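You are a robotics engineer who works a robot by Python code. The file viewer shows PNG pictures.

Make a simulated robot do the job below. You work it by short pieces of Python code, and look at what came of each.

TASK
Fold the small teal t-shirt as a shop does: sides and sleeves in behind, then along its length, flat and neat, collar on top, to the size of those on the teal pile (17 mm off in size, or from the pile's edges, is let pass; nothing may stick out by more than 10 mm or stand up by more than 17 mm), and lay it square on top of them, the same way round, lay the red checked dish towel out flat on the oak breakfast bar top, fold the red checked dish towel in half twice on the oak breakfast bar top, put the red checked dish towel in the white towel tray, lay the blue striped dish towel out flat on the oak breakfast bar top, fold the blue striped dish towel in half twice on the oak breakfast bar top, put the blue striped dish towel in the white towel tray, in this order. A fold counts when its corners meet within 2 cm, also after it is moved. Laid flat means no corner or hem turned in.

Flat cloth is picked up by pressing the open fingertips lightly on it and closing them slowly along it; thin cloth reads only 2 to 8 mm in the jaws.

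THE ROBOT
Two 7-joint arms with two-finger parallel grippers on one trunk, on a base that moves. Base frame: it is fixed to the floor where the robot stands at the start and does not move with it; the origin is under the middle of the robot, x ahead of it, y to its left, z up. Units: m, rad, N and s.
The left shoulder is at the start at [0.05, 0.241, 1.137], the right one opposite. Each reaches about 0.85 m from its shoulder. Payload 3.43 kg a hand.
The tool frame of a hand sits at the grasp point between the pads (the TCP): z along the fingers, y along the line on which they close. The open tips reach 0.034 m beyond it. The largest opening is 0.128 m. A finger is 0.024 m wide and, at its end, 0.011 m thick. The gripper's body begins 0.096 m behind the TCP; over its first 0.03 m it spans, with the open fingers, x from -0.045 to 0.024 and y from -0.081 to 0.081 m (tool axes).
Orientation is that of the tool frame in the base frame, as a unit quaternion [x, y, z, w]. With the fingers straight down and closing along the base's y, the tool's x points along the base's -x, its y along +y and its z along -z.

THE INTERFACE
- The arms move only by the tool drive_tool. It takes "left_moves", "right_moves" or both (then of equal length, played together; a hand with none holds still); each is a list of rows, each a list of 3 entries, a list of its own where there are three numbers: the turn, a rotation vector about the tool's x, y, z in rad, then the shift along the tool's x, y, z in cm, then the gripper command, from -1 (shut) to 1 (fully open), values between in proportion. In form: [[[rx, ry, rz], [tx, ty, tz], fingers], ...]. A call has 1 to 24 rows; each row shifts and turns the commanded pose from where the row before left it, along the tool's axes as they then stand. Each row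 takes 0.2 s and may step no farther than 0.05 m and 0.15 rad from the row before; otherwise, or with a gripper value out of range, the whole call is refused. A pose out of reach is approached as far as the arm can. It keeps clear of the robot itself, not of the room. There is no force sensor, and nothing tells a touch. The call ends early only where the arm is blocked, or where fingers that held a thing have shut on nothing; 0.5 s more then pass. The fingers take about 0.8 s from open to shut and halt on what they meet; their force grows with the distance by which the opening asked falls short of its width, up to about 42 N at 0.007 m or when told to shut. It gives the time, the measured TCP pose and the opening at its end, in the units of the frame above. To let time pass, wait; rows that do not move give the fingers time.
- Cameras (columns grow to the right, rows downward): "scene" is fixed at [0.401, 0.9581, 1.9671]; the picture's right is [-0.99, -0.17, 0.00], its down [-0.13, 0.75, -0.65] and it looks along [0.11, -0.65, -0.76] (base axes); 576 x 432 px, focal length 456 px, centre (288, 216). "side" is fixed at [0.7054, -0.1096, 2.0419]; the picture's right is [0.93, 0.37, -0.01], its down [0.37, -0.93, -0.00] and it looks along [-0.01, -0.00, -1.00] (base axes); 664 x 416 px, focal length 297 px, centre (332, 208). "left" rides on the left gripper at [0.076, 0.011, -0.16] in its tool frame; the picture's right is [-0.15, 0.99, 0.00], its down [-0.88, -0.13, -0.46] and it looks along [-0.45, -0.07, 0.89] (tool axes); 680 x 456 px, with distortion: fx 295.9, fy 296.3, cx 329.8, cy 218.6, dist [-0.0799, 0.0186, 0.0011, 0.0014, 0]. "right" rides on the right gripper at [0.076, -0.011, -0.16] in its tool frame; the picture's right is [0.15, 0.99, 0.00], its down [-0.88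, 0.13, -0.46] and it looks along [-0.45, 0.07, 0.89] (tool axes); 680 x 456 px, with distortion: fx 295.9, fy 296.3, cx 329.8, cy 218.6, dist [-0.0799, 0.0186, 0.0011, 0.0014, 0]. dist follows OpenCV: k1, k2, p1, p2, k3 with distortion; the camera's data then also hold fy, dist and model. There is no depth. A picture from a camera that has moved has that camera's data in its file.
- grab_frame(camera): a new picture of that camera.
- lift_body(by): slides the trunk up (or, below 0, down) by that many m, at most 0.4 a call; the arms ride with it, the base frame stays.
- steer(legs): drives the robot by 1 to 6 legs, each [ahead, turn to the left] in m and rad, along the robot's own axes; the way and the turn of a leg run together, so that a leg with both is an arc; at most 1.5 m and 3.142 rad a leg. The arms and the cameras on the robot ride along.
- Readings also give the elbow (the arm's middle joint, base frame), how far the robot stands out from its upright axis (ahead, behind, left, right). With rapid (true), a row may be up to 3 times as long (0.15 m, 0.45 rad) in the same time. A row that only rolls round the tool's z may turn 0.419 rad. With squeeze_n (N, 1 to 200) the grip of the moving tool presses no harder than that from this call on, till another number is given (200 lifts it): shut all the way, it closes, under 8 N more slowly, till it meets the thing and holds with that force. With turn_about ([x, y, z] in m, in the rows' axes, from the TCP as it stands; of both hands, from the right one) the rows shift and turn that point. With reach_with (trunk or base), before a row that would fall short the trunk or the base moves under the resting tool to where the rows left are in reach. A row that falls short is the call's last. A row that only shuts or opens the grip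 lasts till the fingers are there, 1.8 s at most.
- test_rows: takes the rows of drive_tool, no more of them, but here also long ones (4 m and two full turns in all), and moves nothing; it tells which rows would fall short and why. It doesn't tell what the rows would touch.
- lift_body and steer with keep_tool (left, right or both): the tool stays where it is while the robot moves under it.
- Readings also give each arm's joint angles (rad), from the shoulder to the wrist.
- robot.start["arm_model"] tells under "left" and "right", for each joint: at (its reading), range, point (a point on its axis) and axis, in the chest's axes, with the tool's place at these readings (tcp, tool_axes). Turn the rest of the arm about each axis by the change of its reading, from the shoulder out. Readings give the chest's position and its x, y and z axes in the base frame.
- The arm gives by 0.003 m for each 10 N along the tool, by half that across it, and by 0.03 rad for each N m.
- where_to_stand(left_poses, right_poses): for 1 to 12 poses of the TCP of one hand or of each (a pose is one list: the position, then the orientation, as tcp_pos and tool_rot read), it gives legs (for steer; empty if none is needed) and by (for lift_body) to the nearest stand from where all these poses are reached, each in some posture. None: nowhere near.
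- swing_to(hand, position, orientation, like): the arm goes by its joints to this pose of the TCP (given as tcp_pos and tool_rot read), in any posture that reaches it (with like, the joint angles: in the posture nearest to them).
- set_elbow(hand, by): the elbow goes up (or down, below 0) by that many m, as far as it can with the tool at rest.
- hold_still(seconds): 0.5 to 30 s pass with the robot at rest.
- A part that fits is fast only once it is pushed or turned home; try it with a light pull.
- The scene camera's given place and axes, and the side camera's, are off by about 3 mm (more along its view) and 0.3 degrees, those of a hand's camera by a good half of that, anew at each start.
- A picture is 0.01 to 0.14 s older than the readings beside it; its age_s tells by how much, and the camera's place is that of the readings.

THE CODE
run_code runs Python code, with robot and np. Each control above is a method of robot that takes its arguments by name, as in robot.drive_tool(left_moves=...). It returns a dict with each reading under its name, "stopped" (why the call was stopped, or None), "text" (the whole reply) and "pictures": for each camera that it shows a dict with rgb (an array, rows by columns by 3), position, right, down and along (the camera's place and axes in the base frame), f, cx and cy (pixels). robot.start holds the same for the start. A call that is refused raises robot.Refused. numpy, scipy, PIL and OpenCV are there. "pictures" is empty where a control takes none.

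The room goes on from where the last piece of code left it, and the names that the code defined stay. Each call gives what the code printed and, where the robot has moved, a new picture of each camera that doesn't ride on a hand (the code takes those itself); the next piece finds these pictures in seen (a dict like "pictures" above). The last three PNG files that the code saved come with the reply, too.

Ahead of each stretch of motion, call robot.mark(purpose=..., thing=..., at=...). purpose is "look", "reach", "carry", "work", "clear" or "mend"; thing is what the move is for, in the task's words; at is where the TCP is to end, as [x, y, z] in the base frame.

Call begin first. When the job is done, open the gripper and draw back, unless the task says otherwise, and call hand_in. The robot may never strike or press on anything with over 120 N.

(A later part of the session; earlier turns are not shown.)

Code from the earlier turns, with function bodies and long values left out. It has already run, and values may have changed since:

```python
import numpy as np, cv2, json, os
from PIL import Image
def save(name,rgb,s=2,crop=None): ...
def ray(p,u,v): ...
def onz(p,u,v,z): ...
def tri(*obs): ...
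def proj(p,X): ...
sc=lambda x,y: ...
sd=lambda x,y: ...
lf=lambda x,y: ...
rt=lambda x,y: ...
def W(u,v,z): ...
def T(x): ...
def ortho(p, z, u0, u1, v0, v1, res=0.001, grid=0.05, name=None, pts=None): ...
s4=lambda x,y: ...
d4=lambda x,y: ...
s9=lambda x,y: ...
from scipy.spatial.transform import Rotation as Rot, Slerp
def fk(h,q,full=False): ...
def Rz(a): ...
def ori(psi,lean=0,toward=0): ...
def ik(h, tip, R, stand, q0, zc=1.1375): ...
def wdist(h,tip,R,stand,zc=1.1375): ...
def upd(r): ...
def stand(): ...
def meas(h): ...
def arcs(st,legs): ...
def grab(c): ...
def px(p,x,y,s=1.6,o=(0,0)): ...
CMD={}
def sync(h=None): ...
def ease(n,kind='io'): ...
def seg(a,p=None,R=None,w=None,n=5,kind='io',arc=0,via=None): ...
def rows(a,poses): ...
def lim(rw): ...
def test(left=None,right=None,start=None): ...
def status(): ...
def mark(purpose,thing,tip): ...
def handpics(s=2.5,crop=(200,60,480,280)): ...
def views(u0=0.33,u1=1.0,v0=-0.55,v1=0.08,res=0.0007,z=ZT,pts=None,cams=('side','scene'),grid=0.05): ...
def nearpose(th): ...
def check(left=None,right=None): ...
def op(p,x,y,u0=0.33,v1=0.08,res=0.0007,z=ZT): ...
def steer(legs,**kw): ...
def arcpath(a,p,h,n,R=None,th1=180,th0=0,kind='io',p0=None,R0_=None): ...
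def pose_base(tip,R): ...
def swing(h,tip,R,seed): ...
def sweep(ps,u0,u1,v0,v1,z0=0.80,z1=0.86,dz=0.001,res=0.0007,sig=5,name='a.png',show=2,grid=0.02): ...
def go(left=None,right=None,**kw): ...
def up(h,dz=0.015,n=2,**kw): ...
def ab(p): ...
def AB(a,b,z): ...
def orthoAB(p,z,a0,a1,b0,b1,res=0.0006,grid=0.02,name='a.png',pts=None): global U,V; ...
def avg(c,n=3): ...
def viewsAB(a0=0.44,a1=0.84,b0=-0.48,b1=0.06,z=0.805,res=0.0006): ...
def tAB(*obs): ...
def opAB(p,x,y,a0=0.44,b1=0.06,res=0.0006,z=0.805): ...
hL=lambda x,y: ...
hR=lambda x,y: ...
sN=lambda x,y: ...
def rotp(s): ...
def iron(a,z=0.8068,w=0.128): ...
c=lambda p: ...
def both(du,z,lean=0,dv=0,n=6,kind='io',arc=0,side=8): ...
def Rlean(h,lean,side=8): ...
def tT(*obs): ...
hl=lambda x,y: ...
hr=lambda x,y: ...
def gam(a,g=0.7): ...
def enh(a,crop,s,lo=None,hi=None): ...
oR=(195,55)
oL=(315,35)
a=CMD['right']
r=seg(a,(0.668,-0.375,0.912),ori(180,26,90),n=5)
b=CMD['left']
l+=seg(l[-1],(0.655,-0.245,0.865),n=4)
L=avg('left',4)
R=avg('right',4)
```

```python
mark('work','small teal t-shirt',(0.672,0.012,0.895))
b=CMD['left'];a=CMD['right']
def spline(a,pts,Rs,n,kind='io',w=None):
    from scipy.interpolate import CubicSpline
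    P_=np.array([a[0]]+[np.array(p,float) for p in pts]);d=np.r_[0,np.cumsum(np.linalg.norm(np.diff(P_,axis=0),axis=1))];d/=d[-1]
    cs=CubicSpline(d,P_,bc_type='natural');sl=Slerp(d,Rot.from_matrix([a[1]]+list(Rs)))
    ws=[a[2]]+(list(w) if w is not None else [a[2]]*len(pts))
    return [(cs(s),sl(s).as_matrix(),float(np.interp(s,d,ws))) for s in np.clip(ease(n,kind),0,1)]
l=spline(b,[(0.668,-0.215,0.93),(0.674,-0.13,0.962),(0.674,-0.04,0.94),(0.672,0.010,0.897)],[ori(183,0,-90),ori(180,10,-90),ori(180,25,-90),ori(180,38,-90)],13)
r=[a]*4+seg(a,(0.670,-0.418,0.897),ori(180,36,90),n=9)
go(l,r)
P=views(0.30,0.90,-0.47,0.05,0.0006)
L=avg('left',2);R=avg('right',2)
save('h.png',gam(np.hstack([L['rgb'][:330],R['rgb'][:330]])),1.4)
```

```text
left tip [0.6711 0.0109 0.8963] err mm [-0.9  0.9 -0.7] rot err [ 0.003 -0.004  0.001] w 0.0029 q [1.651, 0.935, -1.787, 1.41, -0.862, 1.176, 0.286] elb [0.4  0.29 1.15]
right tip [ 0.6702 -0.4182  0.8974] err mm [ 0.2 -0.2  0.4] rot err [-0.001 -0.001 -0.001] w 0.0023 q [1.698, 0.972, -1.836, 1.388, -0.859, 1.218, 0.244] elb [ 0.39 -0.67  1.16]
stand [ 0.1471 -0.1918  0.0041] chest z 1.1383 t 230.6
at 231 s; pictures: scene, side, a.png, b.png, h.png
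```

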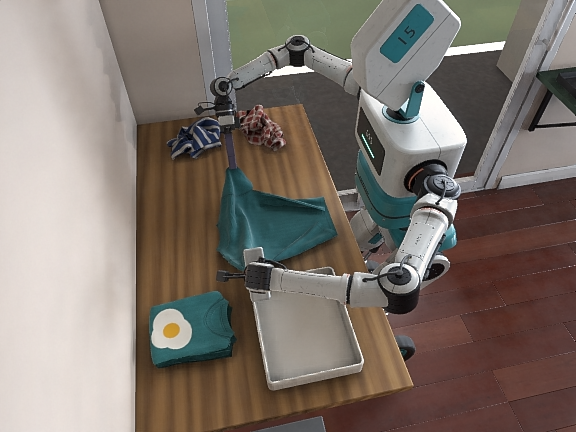

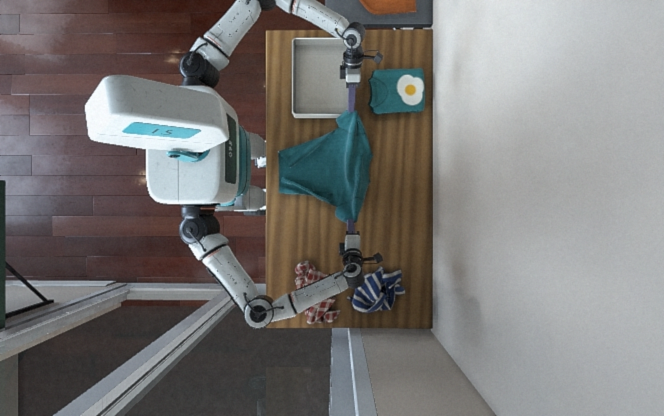

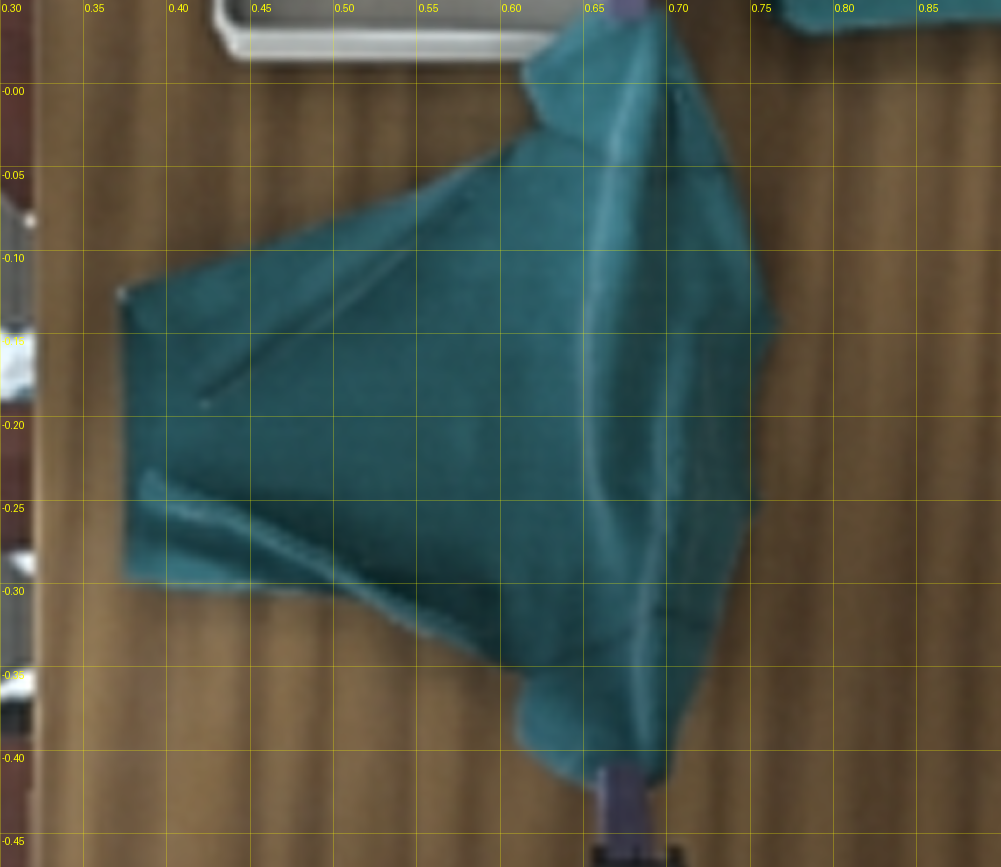

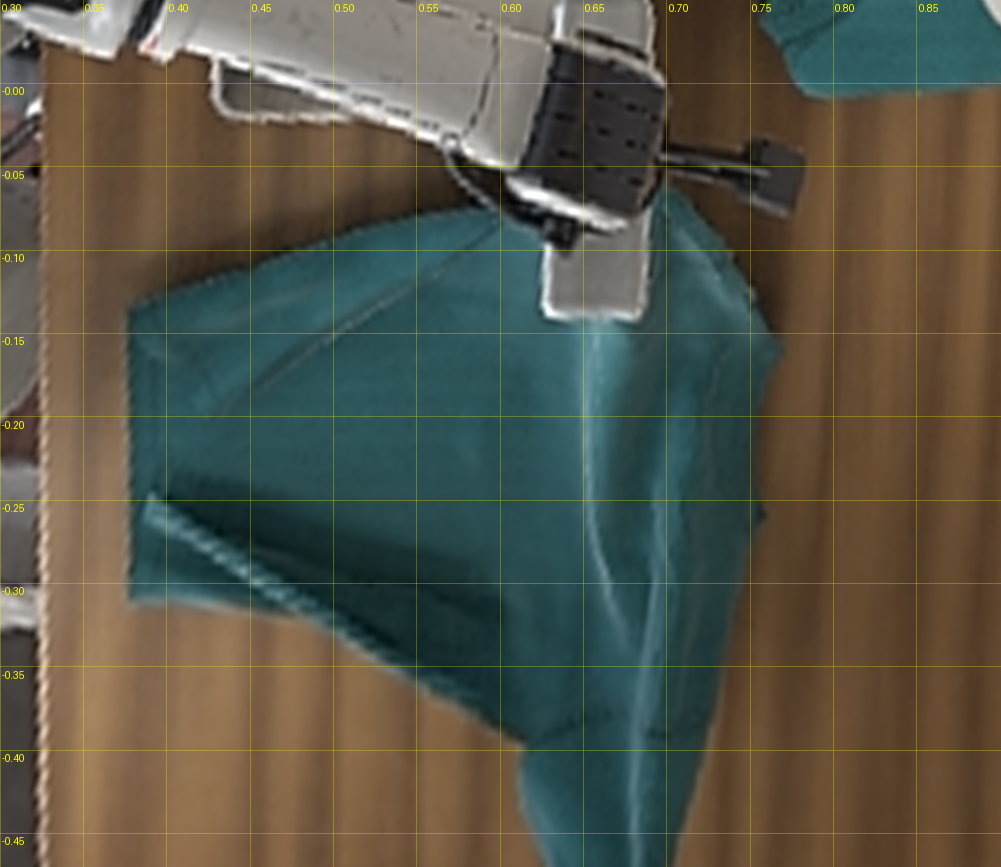

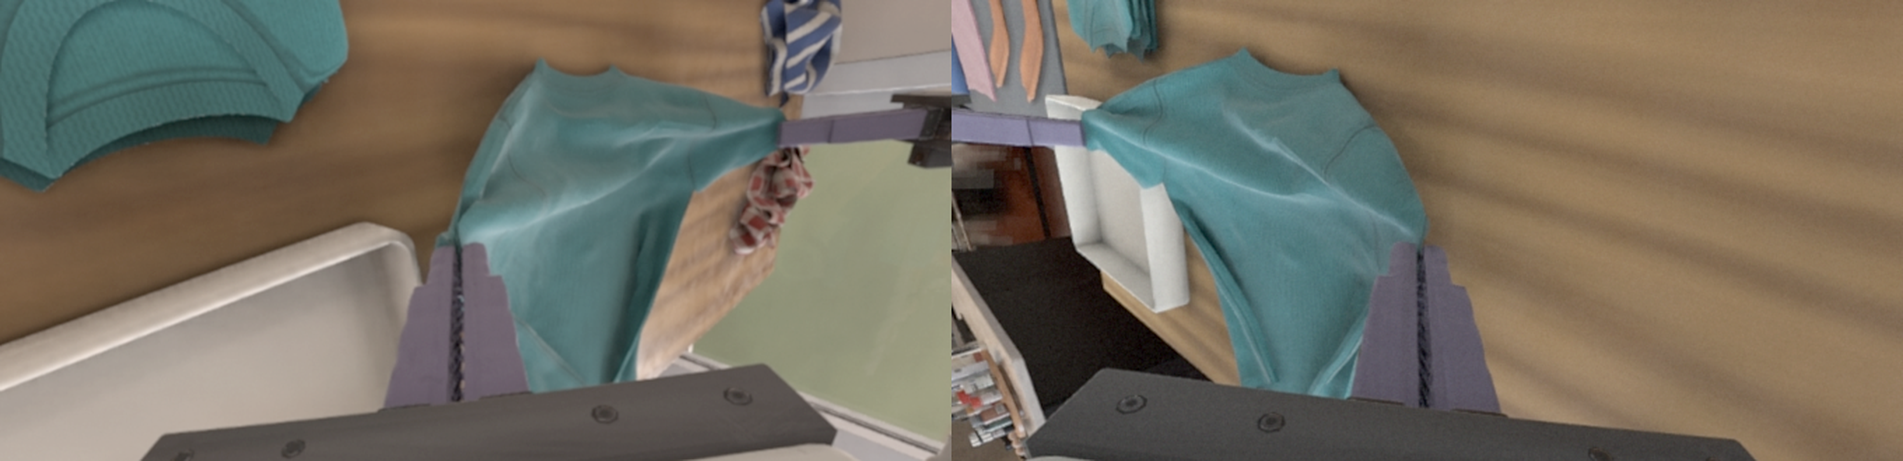

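```python
L=avg('left',4);R=avg('right',4)
save('a.png',gam(L['rgb']),4,(300,20,600,300))
save('b.png',gam(R['rgb']),4,(80,20,380,300))
Sc=P['scene'];Sd=P['side']
save('c.png',gam(Sc['rgb']),7,(205,155,355,280))
```

```text
at 231 s; pictures: a.png, b.png, c.png
```

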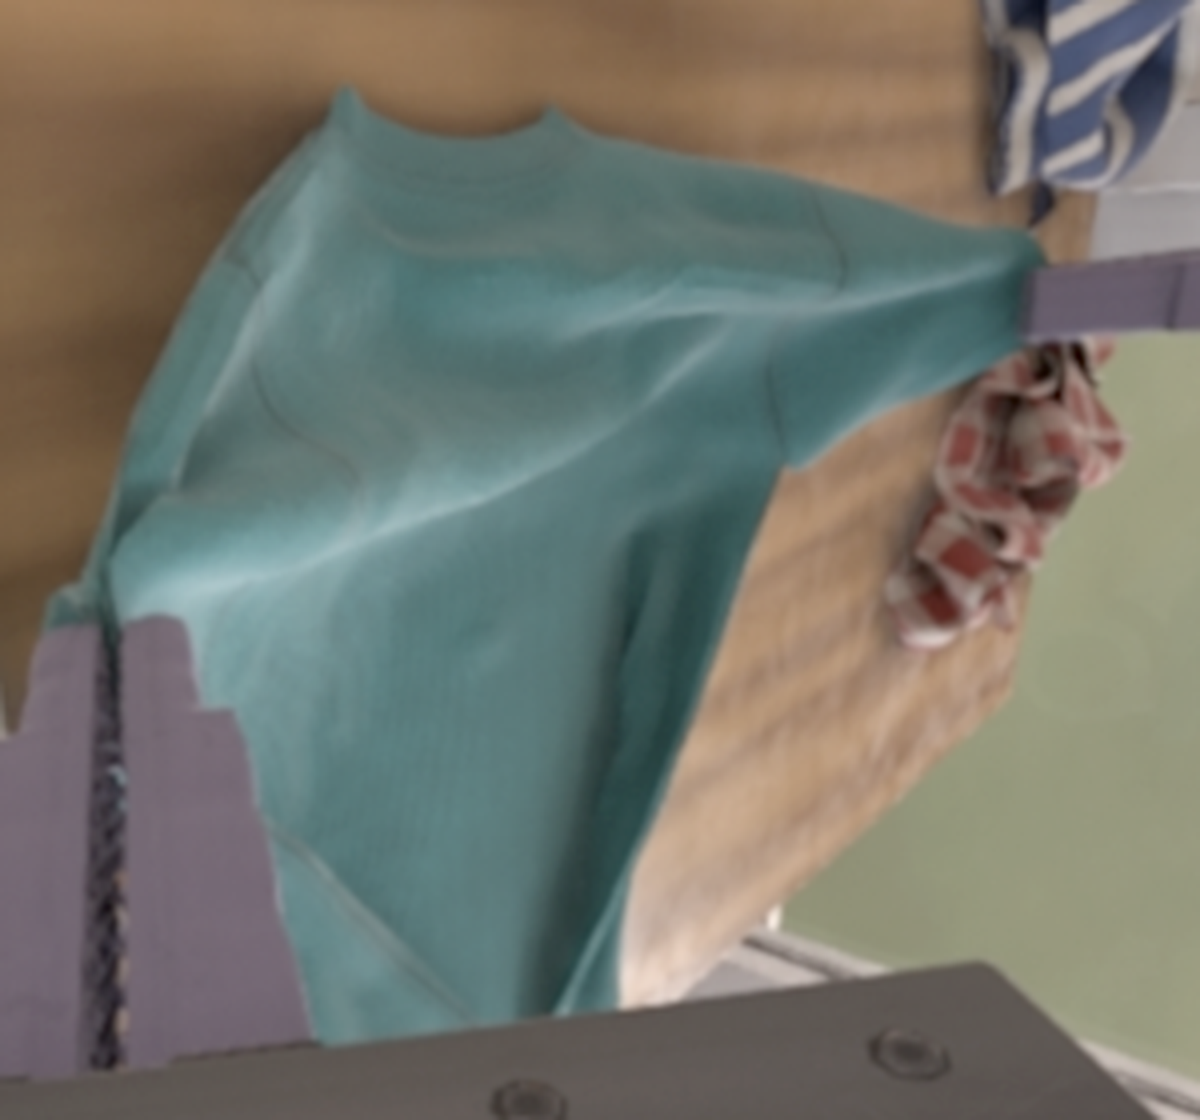

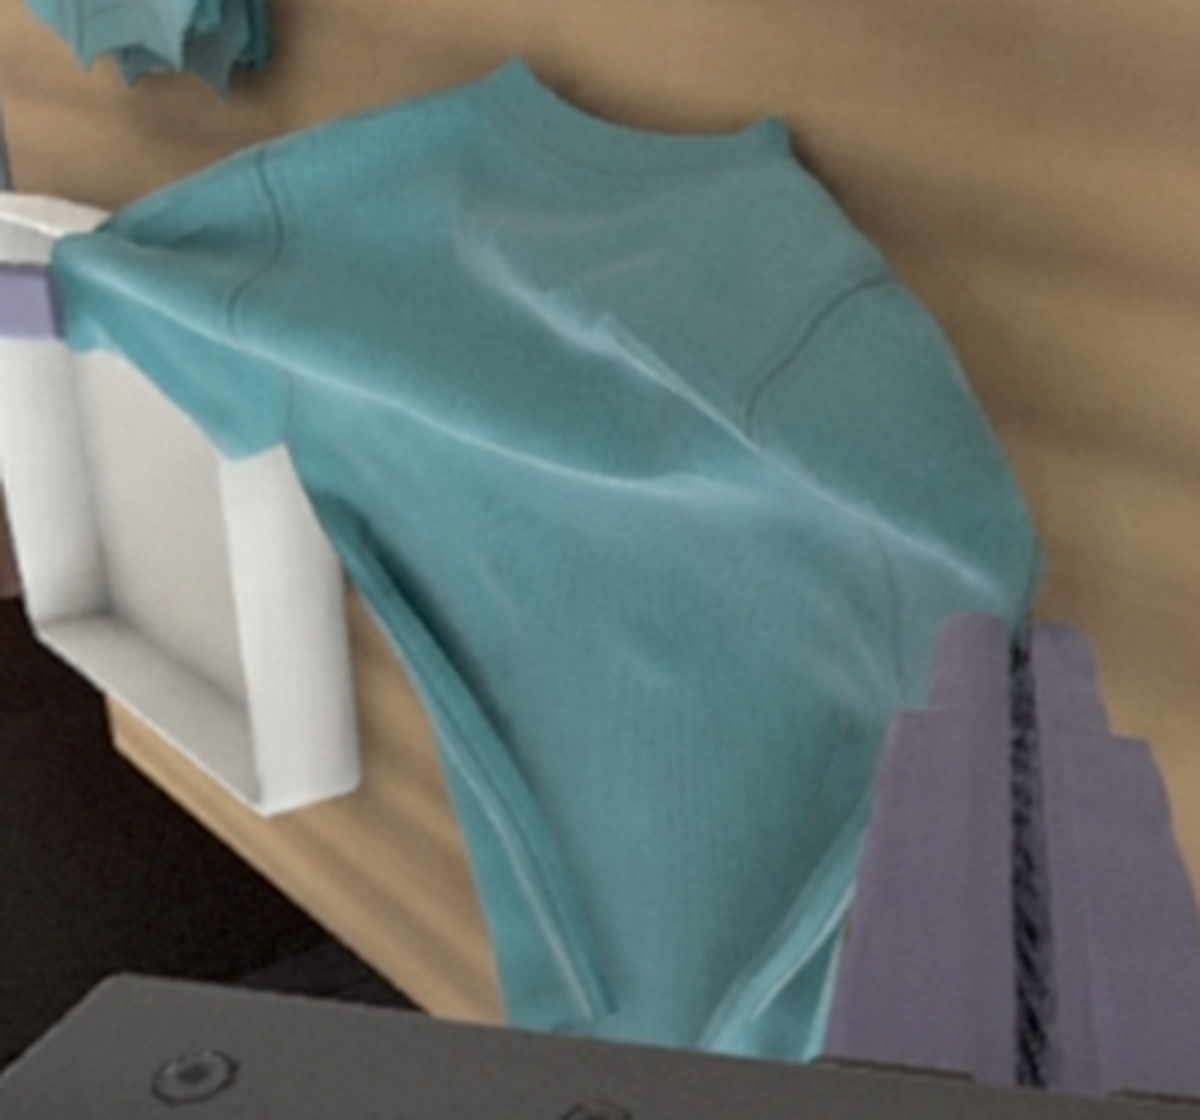

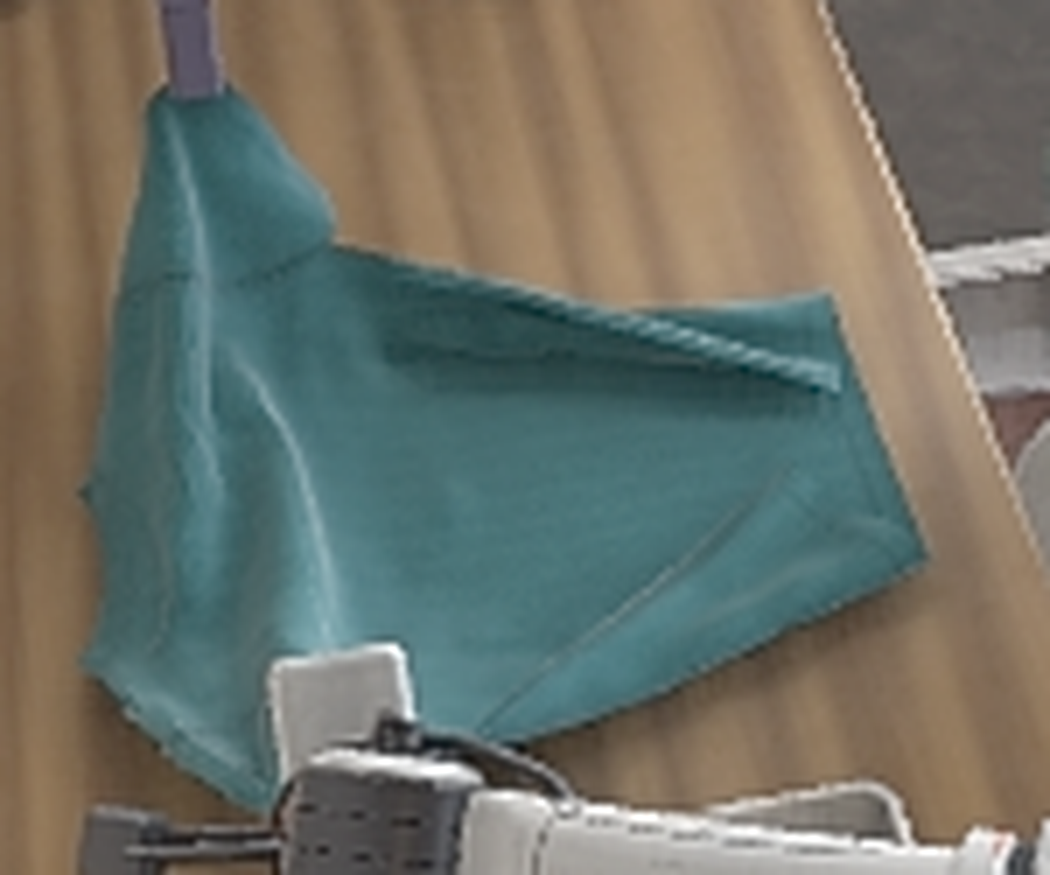

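```python
oL=(300,20);oR=(80,20);oS=(205,155)
pts={}
for nm,a_,b_ in [('neck near',(347,88),(517,58)),('neck far',(550,103),(778,120)),('sh near',(228,255),(262,150)),('sh far',(812,182),(893,277)),('neck mid',(460,138),(655,133))]:
    print(nm,tT(px(L,*a_,4,oL),px(R,*b_,4,oR)))
print('armpit far',tT(px(L,782,465,4,oL),px(Sc,333,240,7,oS)))
ortho(Sd,0.85,0.30,0.90,-0.47,0.05,0.0006,name='a.png')
x,y=proj(Sd,W(0.625,-0.027,0.801));print('armpit near',tT(px(R,285,443,4,oR),(Sd,x,y)))
x,y=proj(Sd,W(0.422,-0.192,0.801));print('hem corner near',tT(px(R,605,1015,4,oR),(Sd,x,y)))
x,y=proj(Sd,W(0.648,-0.2,0.801));print('ridge',tT(px(R,545,462,4,oR),(Sd,x,y)))
print(CMD['left'][0],CMD['right'][0])
```

```text
neck near (array([ 0.7669, -0.1503,  0.8121]), [0.0002, 0.0002])
neck far (array([ 0.7581, -0.2571,  0.8023]), [0.0005, 0.0005])
sh near (array([ 0.7318, -0.0642,  0.8534]), [0.0018, 0.0018])
sh far (array([ 0.7255, -0.3436,  0.8492]), [0.002, 0.002])
neck mid (array([ 0.7508, -0.2079,  0.804 ]), [0.0005, 0.0005])
armpit far (array([ 0.6178, -0.366 ,  0.8363]), [0.0002, 0.0002])
armpit near (array([ 0.6246, -0.0383,  0.8432]), [0.0001, 0.0001])
hem corner near (array([ 0.4221, -0.1947,  0.8112]), [0.002, 0.002])
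ridge (array([ 0.6503, -0.2036,  0.8381]), [0.0035, 0.0035])
[0.672 0.01  0.897] [ 0.67  -0.418  0.897]
at 231 s; pictures: a.png
```

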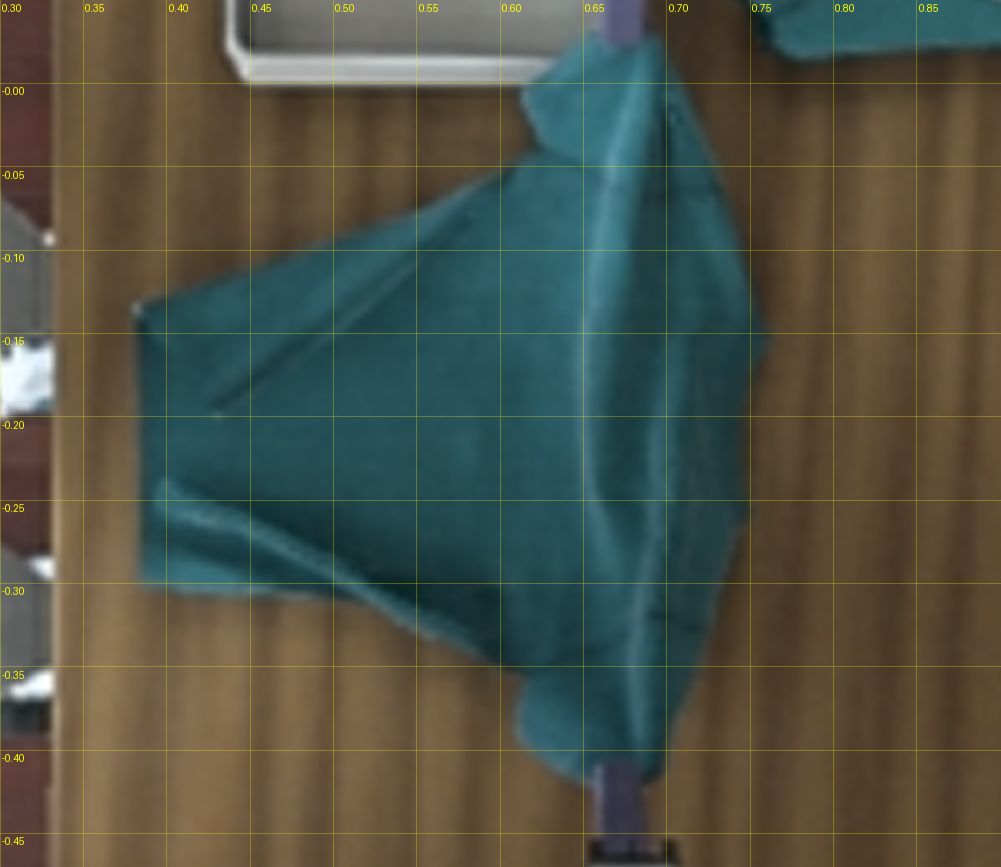

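```python
vc=-0.204
mark('work','small teal t-shirt',(0.697,vc+0.135,0.925))
b=CMD['left'];a=CMD['right']
pp=[(0.684,0.203,0.876),(0.697,0.178,0.892),(0.698,0.135,0.925)]
l=spline(b,[(u,vc+d,z) for u,d,z in pp],[ori(180,x,-90) for x in (38,32,20)],10)
r=spline(a,[(u-0.002,vc-d,z) for u,d,z in pp],[ori(180,x,90) for x in (36,32,20)],10)
go(l,r)
P=views(0.30,0.90,-0.47,0.05,0.0006)
L=avg('left',2);R=avg('right',2)
save('h.png',gam(np.hstack([L['rgb'][:300,250:620],R['rgb'][:300,60:430]])),2.5)
```

```text
left tip [ 0.6974 -0.0684  0.9251] err mm [-0.6  0.6  0.1] rot err [ 0.001 -0.003 -0.002] w 0.0029 q [1.859, 0.567, -1.909, 1.339, -1.016, 1.236, 0.646] elb [0.46 0.2  1.21]
right tip [ 0.696  -0.3389  0.9246] err mm [ 0.   0.1 -0.4] rot err [ 0.001 -0.002  0.001] w 0.0023 q [1.888, 0.639, -1.953, 1.361, -0.991, 1.236, 0.588] elb [ 0.45 -0.6   1.21]
stand [ 0.1471 -0.1918  0.0041] chest z 1.1366 t 233.5
at 234 s; pictures: scene, side, a.png, b.png, h.png
```

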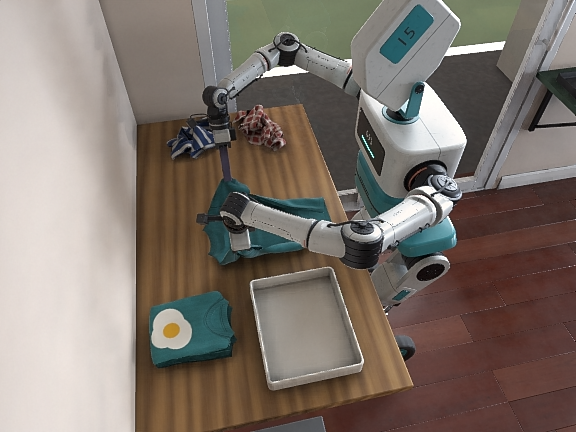

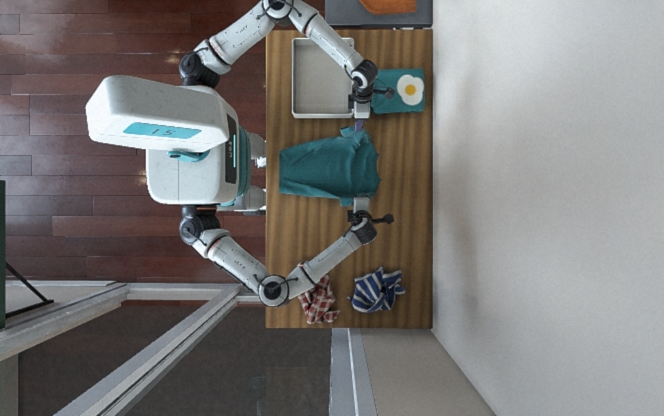

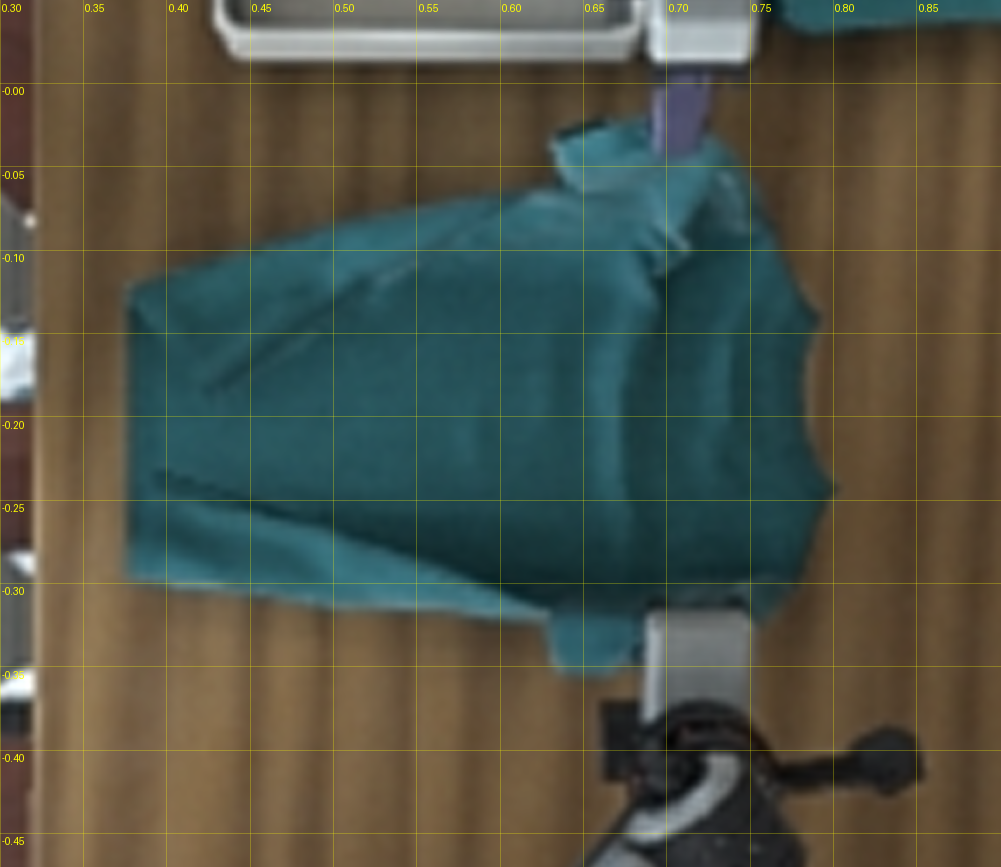

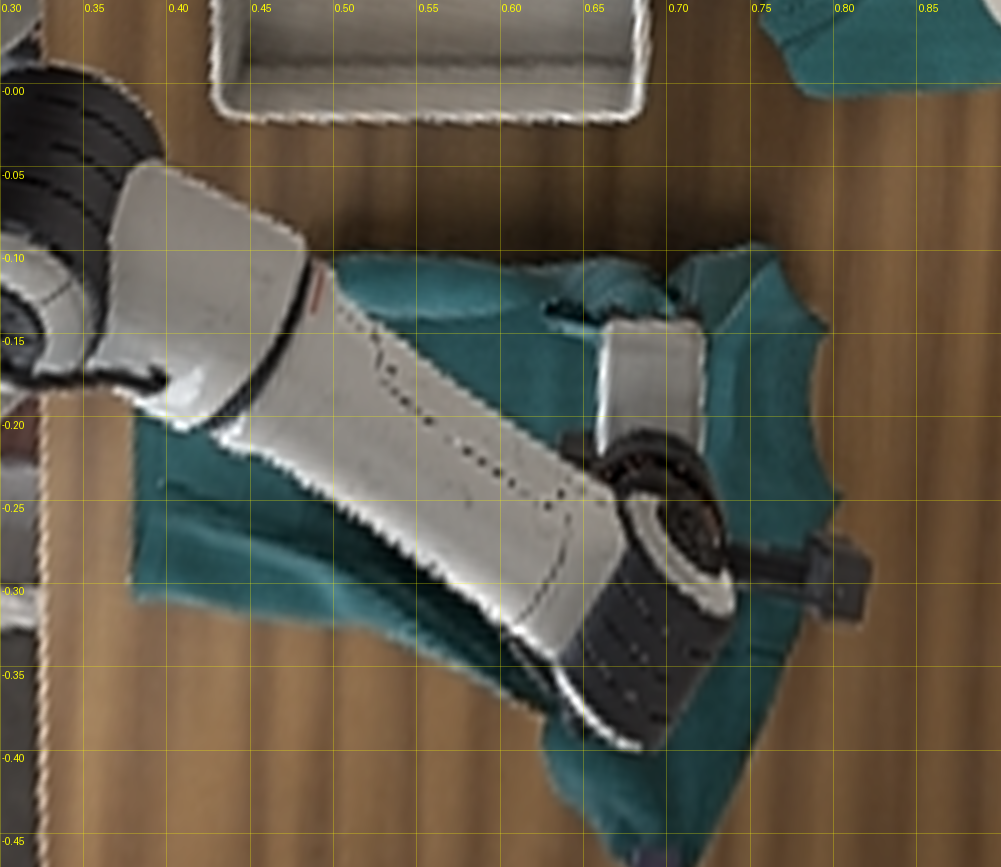

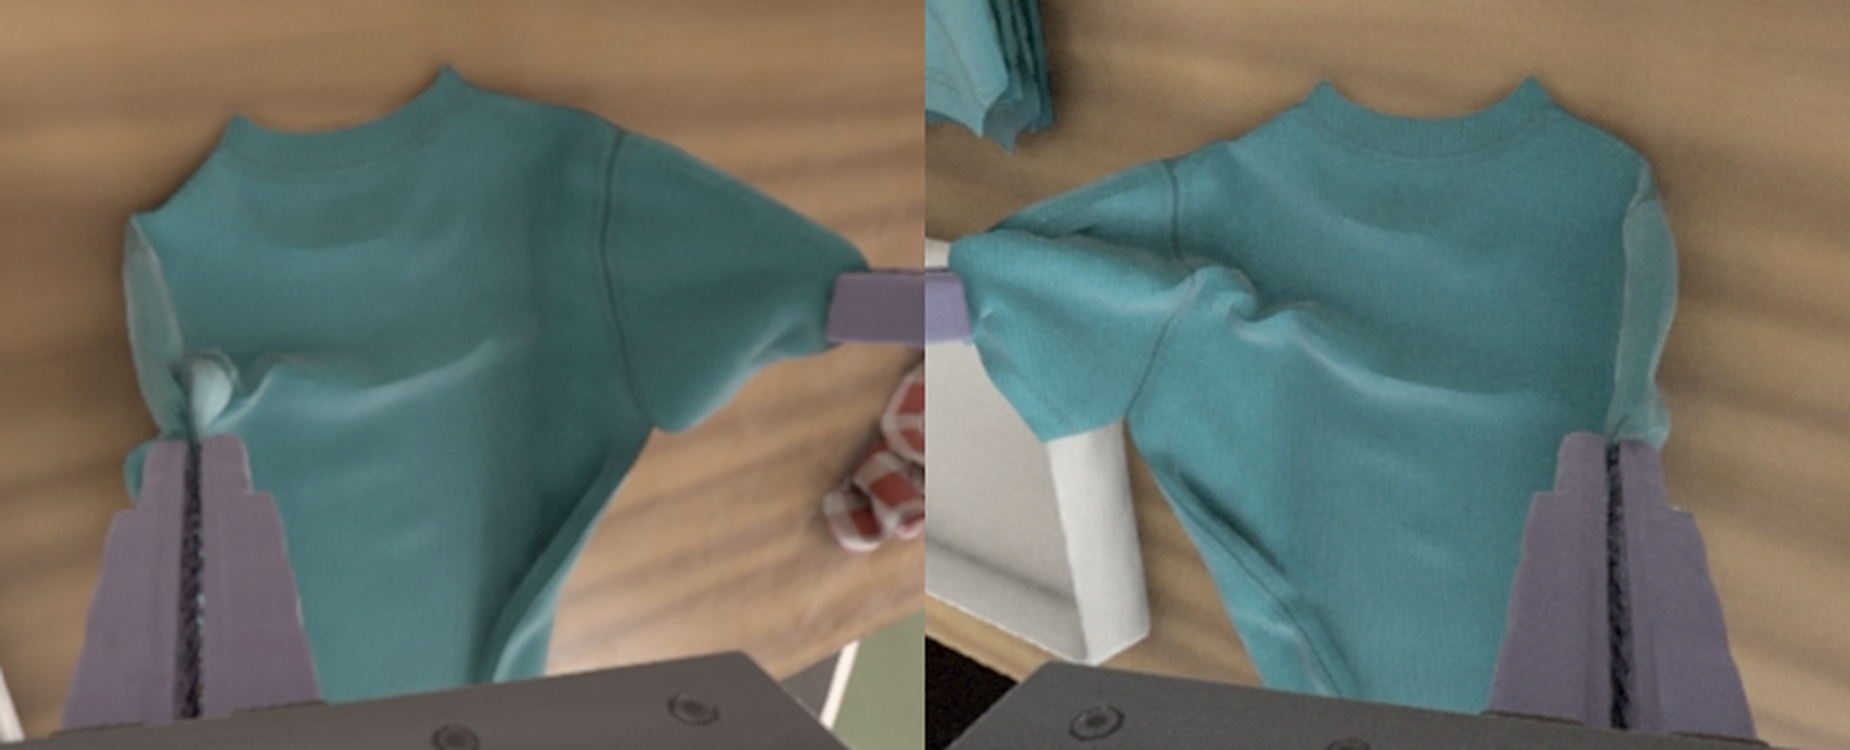

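```python
mark('work','small teal t-shirt',(0.697,-0.156,0.838))
b=CMD['left'];a=CMD['right']
l=spline(b,[(0.696,-0.036,0.908),(0.693,-0.011,0.884)],[ori(180,x,-90) for x in (29,37)],7)
r=spline(a,[(0.697,-0.2825,0.931),(0.697,-0.222,0.914),(0.697,-0.178,0.877),(0.697,-0.156,0.838)],[ori(175,10,90),ori(163,2,90),ori(150,0,90),ori(140,3,-90)],12)
go(l,r)
P=views(0.30,0.90,-0.47,0.05,0.0006)
L=avg('left',2);R=avg('right',2)
save('h.png',gam(np.hstack([L['rgb'][:300,250:620],R['rgb'][:300,160:530]])),2.5)
```

```text
left tip [ 0.6928 -0.0106  0.8841] err mm [-0.2  0.4  0.1] rot err [0.001 0.001 0.001] w 0.0029 q [1.637, 0.829, -1.801, 1.316, -0.857, 1.159, 0.29] elb [0.42 0.27 1.15]
right tip [ 0.697  -0.1553  0.8381] err mm [0.  0.7 0.1] rot err [-0.001 -0.003 -0.   ] w 0.0023 q [1.754, -0.192, -2.135, 0.81, -1.047, 1.328, 1.578] elb [ 0.5  -0.35  1.18]
stand [ 0.1471 -0.1918  0.0041] chest z 1.1366 t 236.9
at 237 s; pictures: scene, side, a.png, b.png, h.png
```

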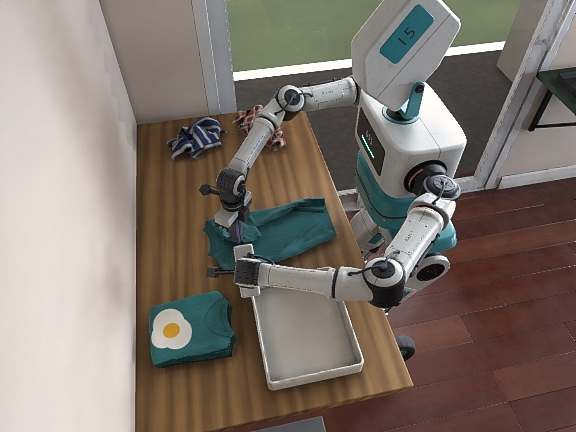

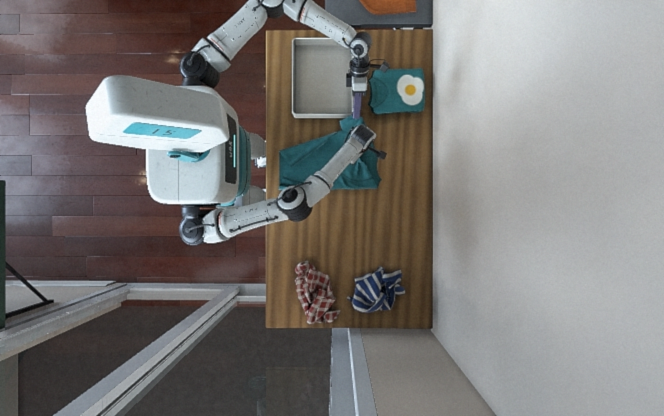

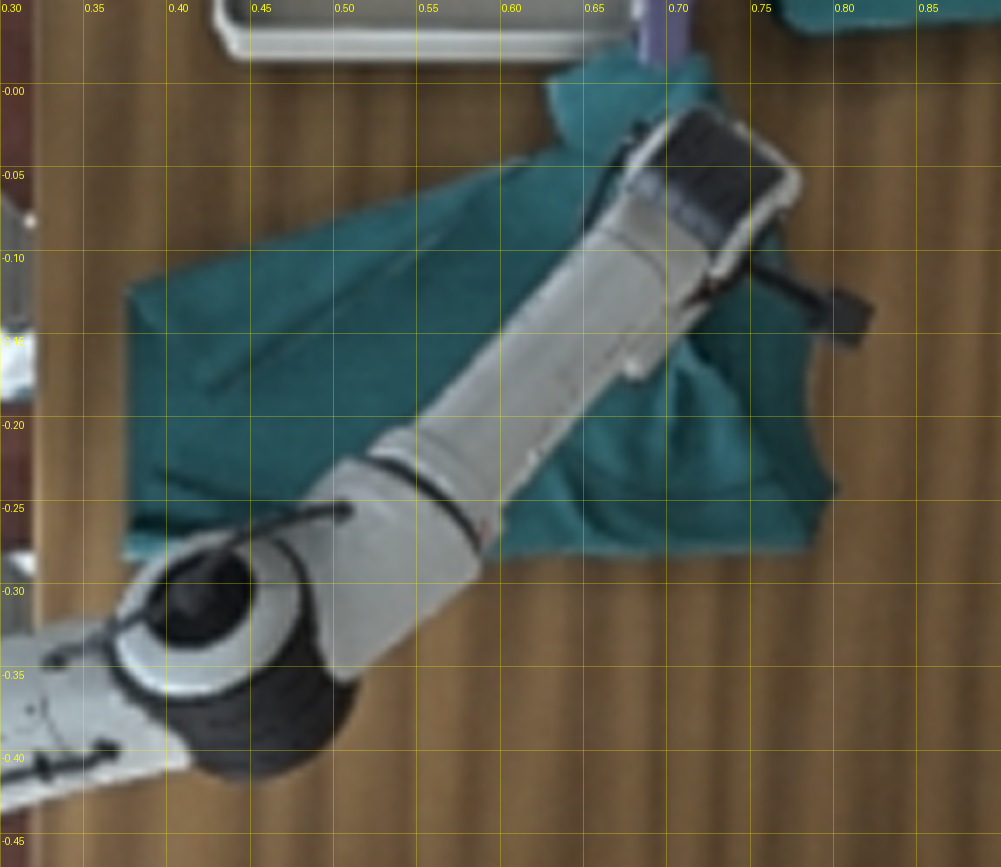

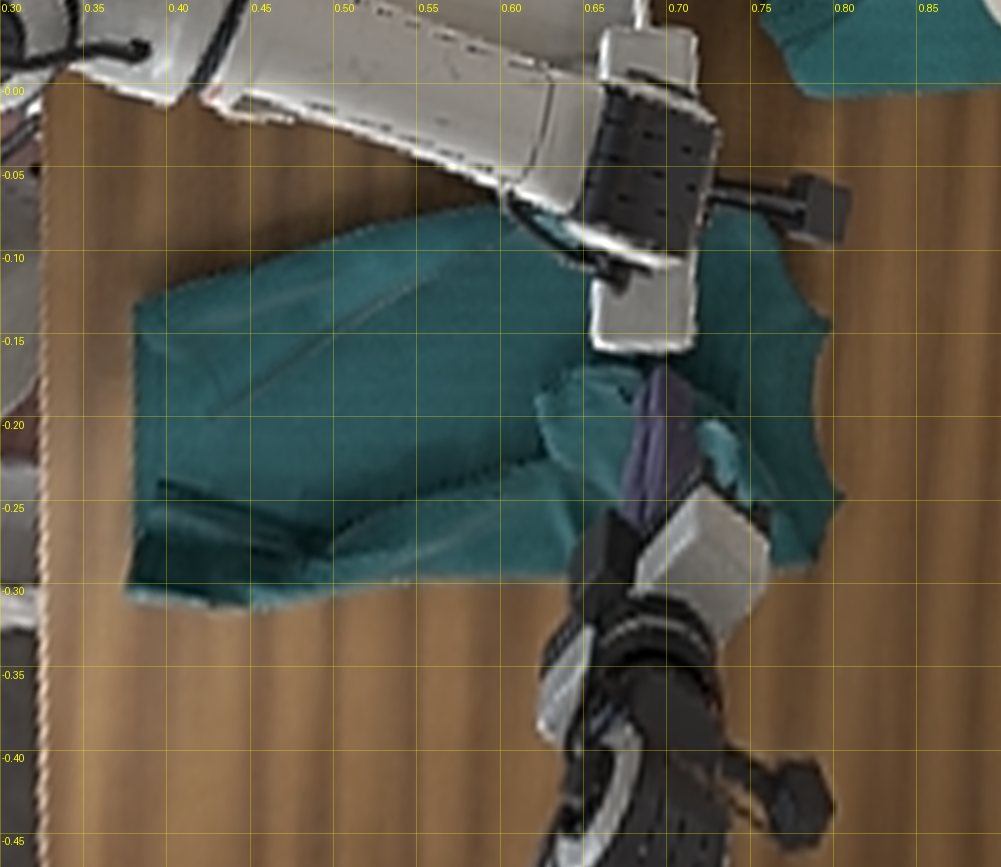

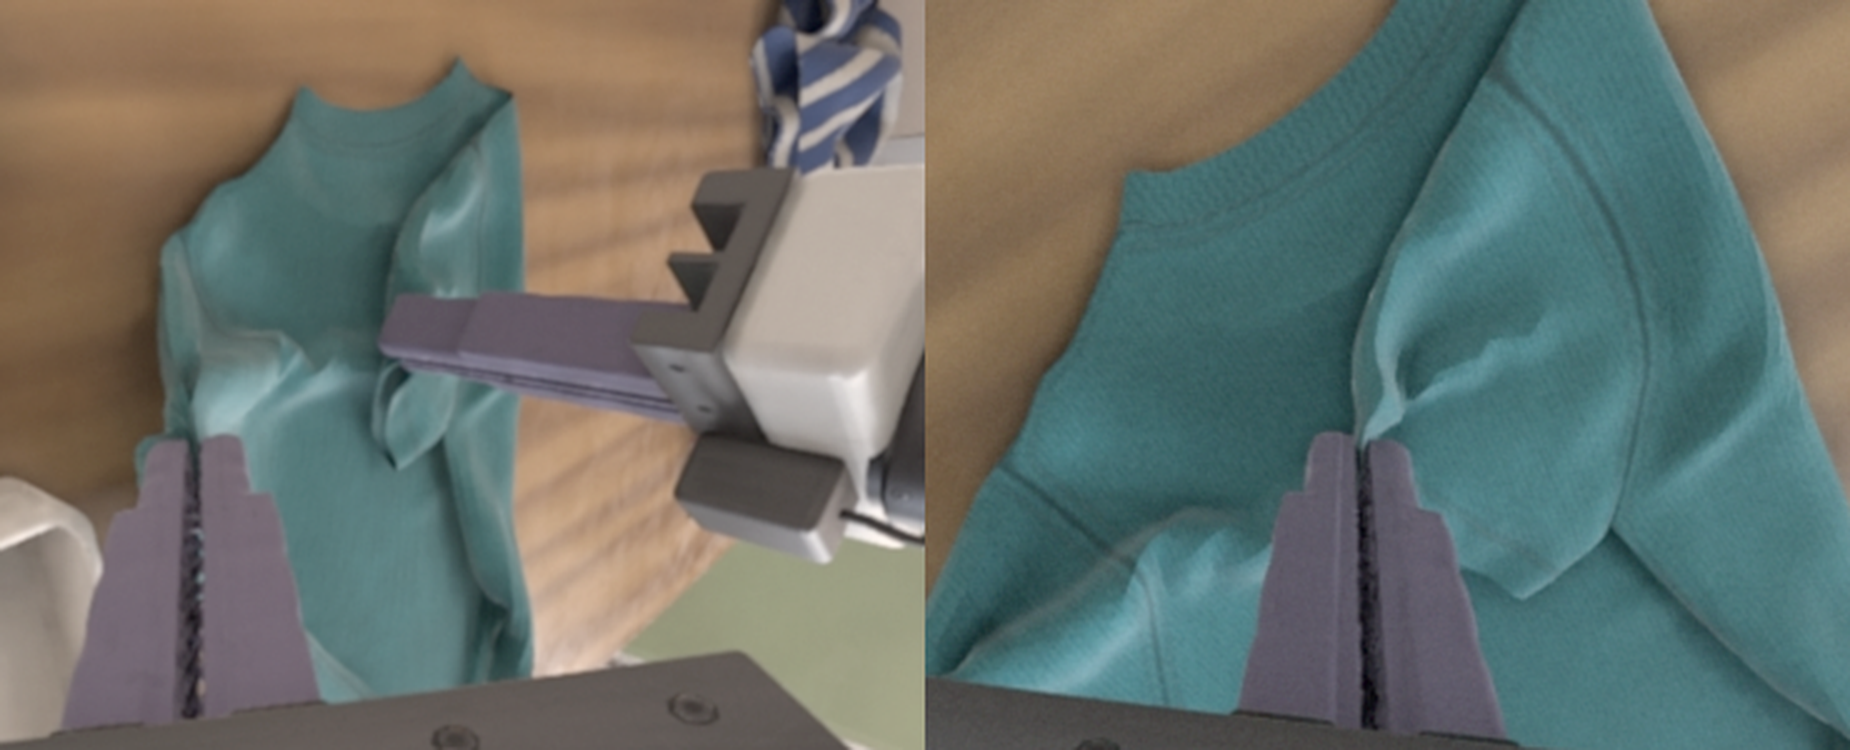

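```python
mark('clear','small teal t-shirt',(0.70,-0.30,0.90))
a=CMD['right']
r=seg(a,(0.698,-0.153,0.822),n=2,kind='l')
r+=seg(r[-1],(0.7055,-0.144,0.821),w=0.024,n=2,kind='l')
r+=seg(r[-1],(0.712,-0.136,0.822),n=2,kind='l')
r+=spline(r[-1],[(0.714,-0.142,0.86),(0.70,-0.23,0.895)],[ori(143,2,90),ori(160,10,70)],6)
go(right=r)
L=avg('left',3);R=avg('right',3);Sc=avg('scene')
save('a.png',gam(L['rgb']),4,(280,0,600,300))
save('b.png',gam(R['rgb']),3,(80,0,520,300))
save('c.png',gam(Sc['rgb']),7,(195,170,355,280))
```

```text
left tip [ 0.6928 -0.01    0.8839] err mm [-0.2  1.  -0.1] rot err [0.001 0.001 0.001] w 0.0029 q [1.635, 0.829, -1.803, 1.316, -0.857, 1.157, 0.288] elb [0.42 0.27 1.15]
right tip [ 0.7    -0.2293  0.8947] err mm [ 0.   0.7 -0.3] rot err [-0.001 -0.007  0.004] w 0.0243 q [1.813, 0.302, -1.887, 1.304, -1.236, 1.234, 1.278] elb [ 0.49 -0.5   1.2 ]
stand [ 0.1471 -0.1918  0.0041] chest z 1.1381 t 240.4
at 241 s; pictures: scene, side, a.png, b.png, c.png
```

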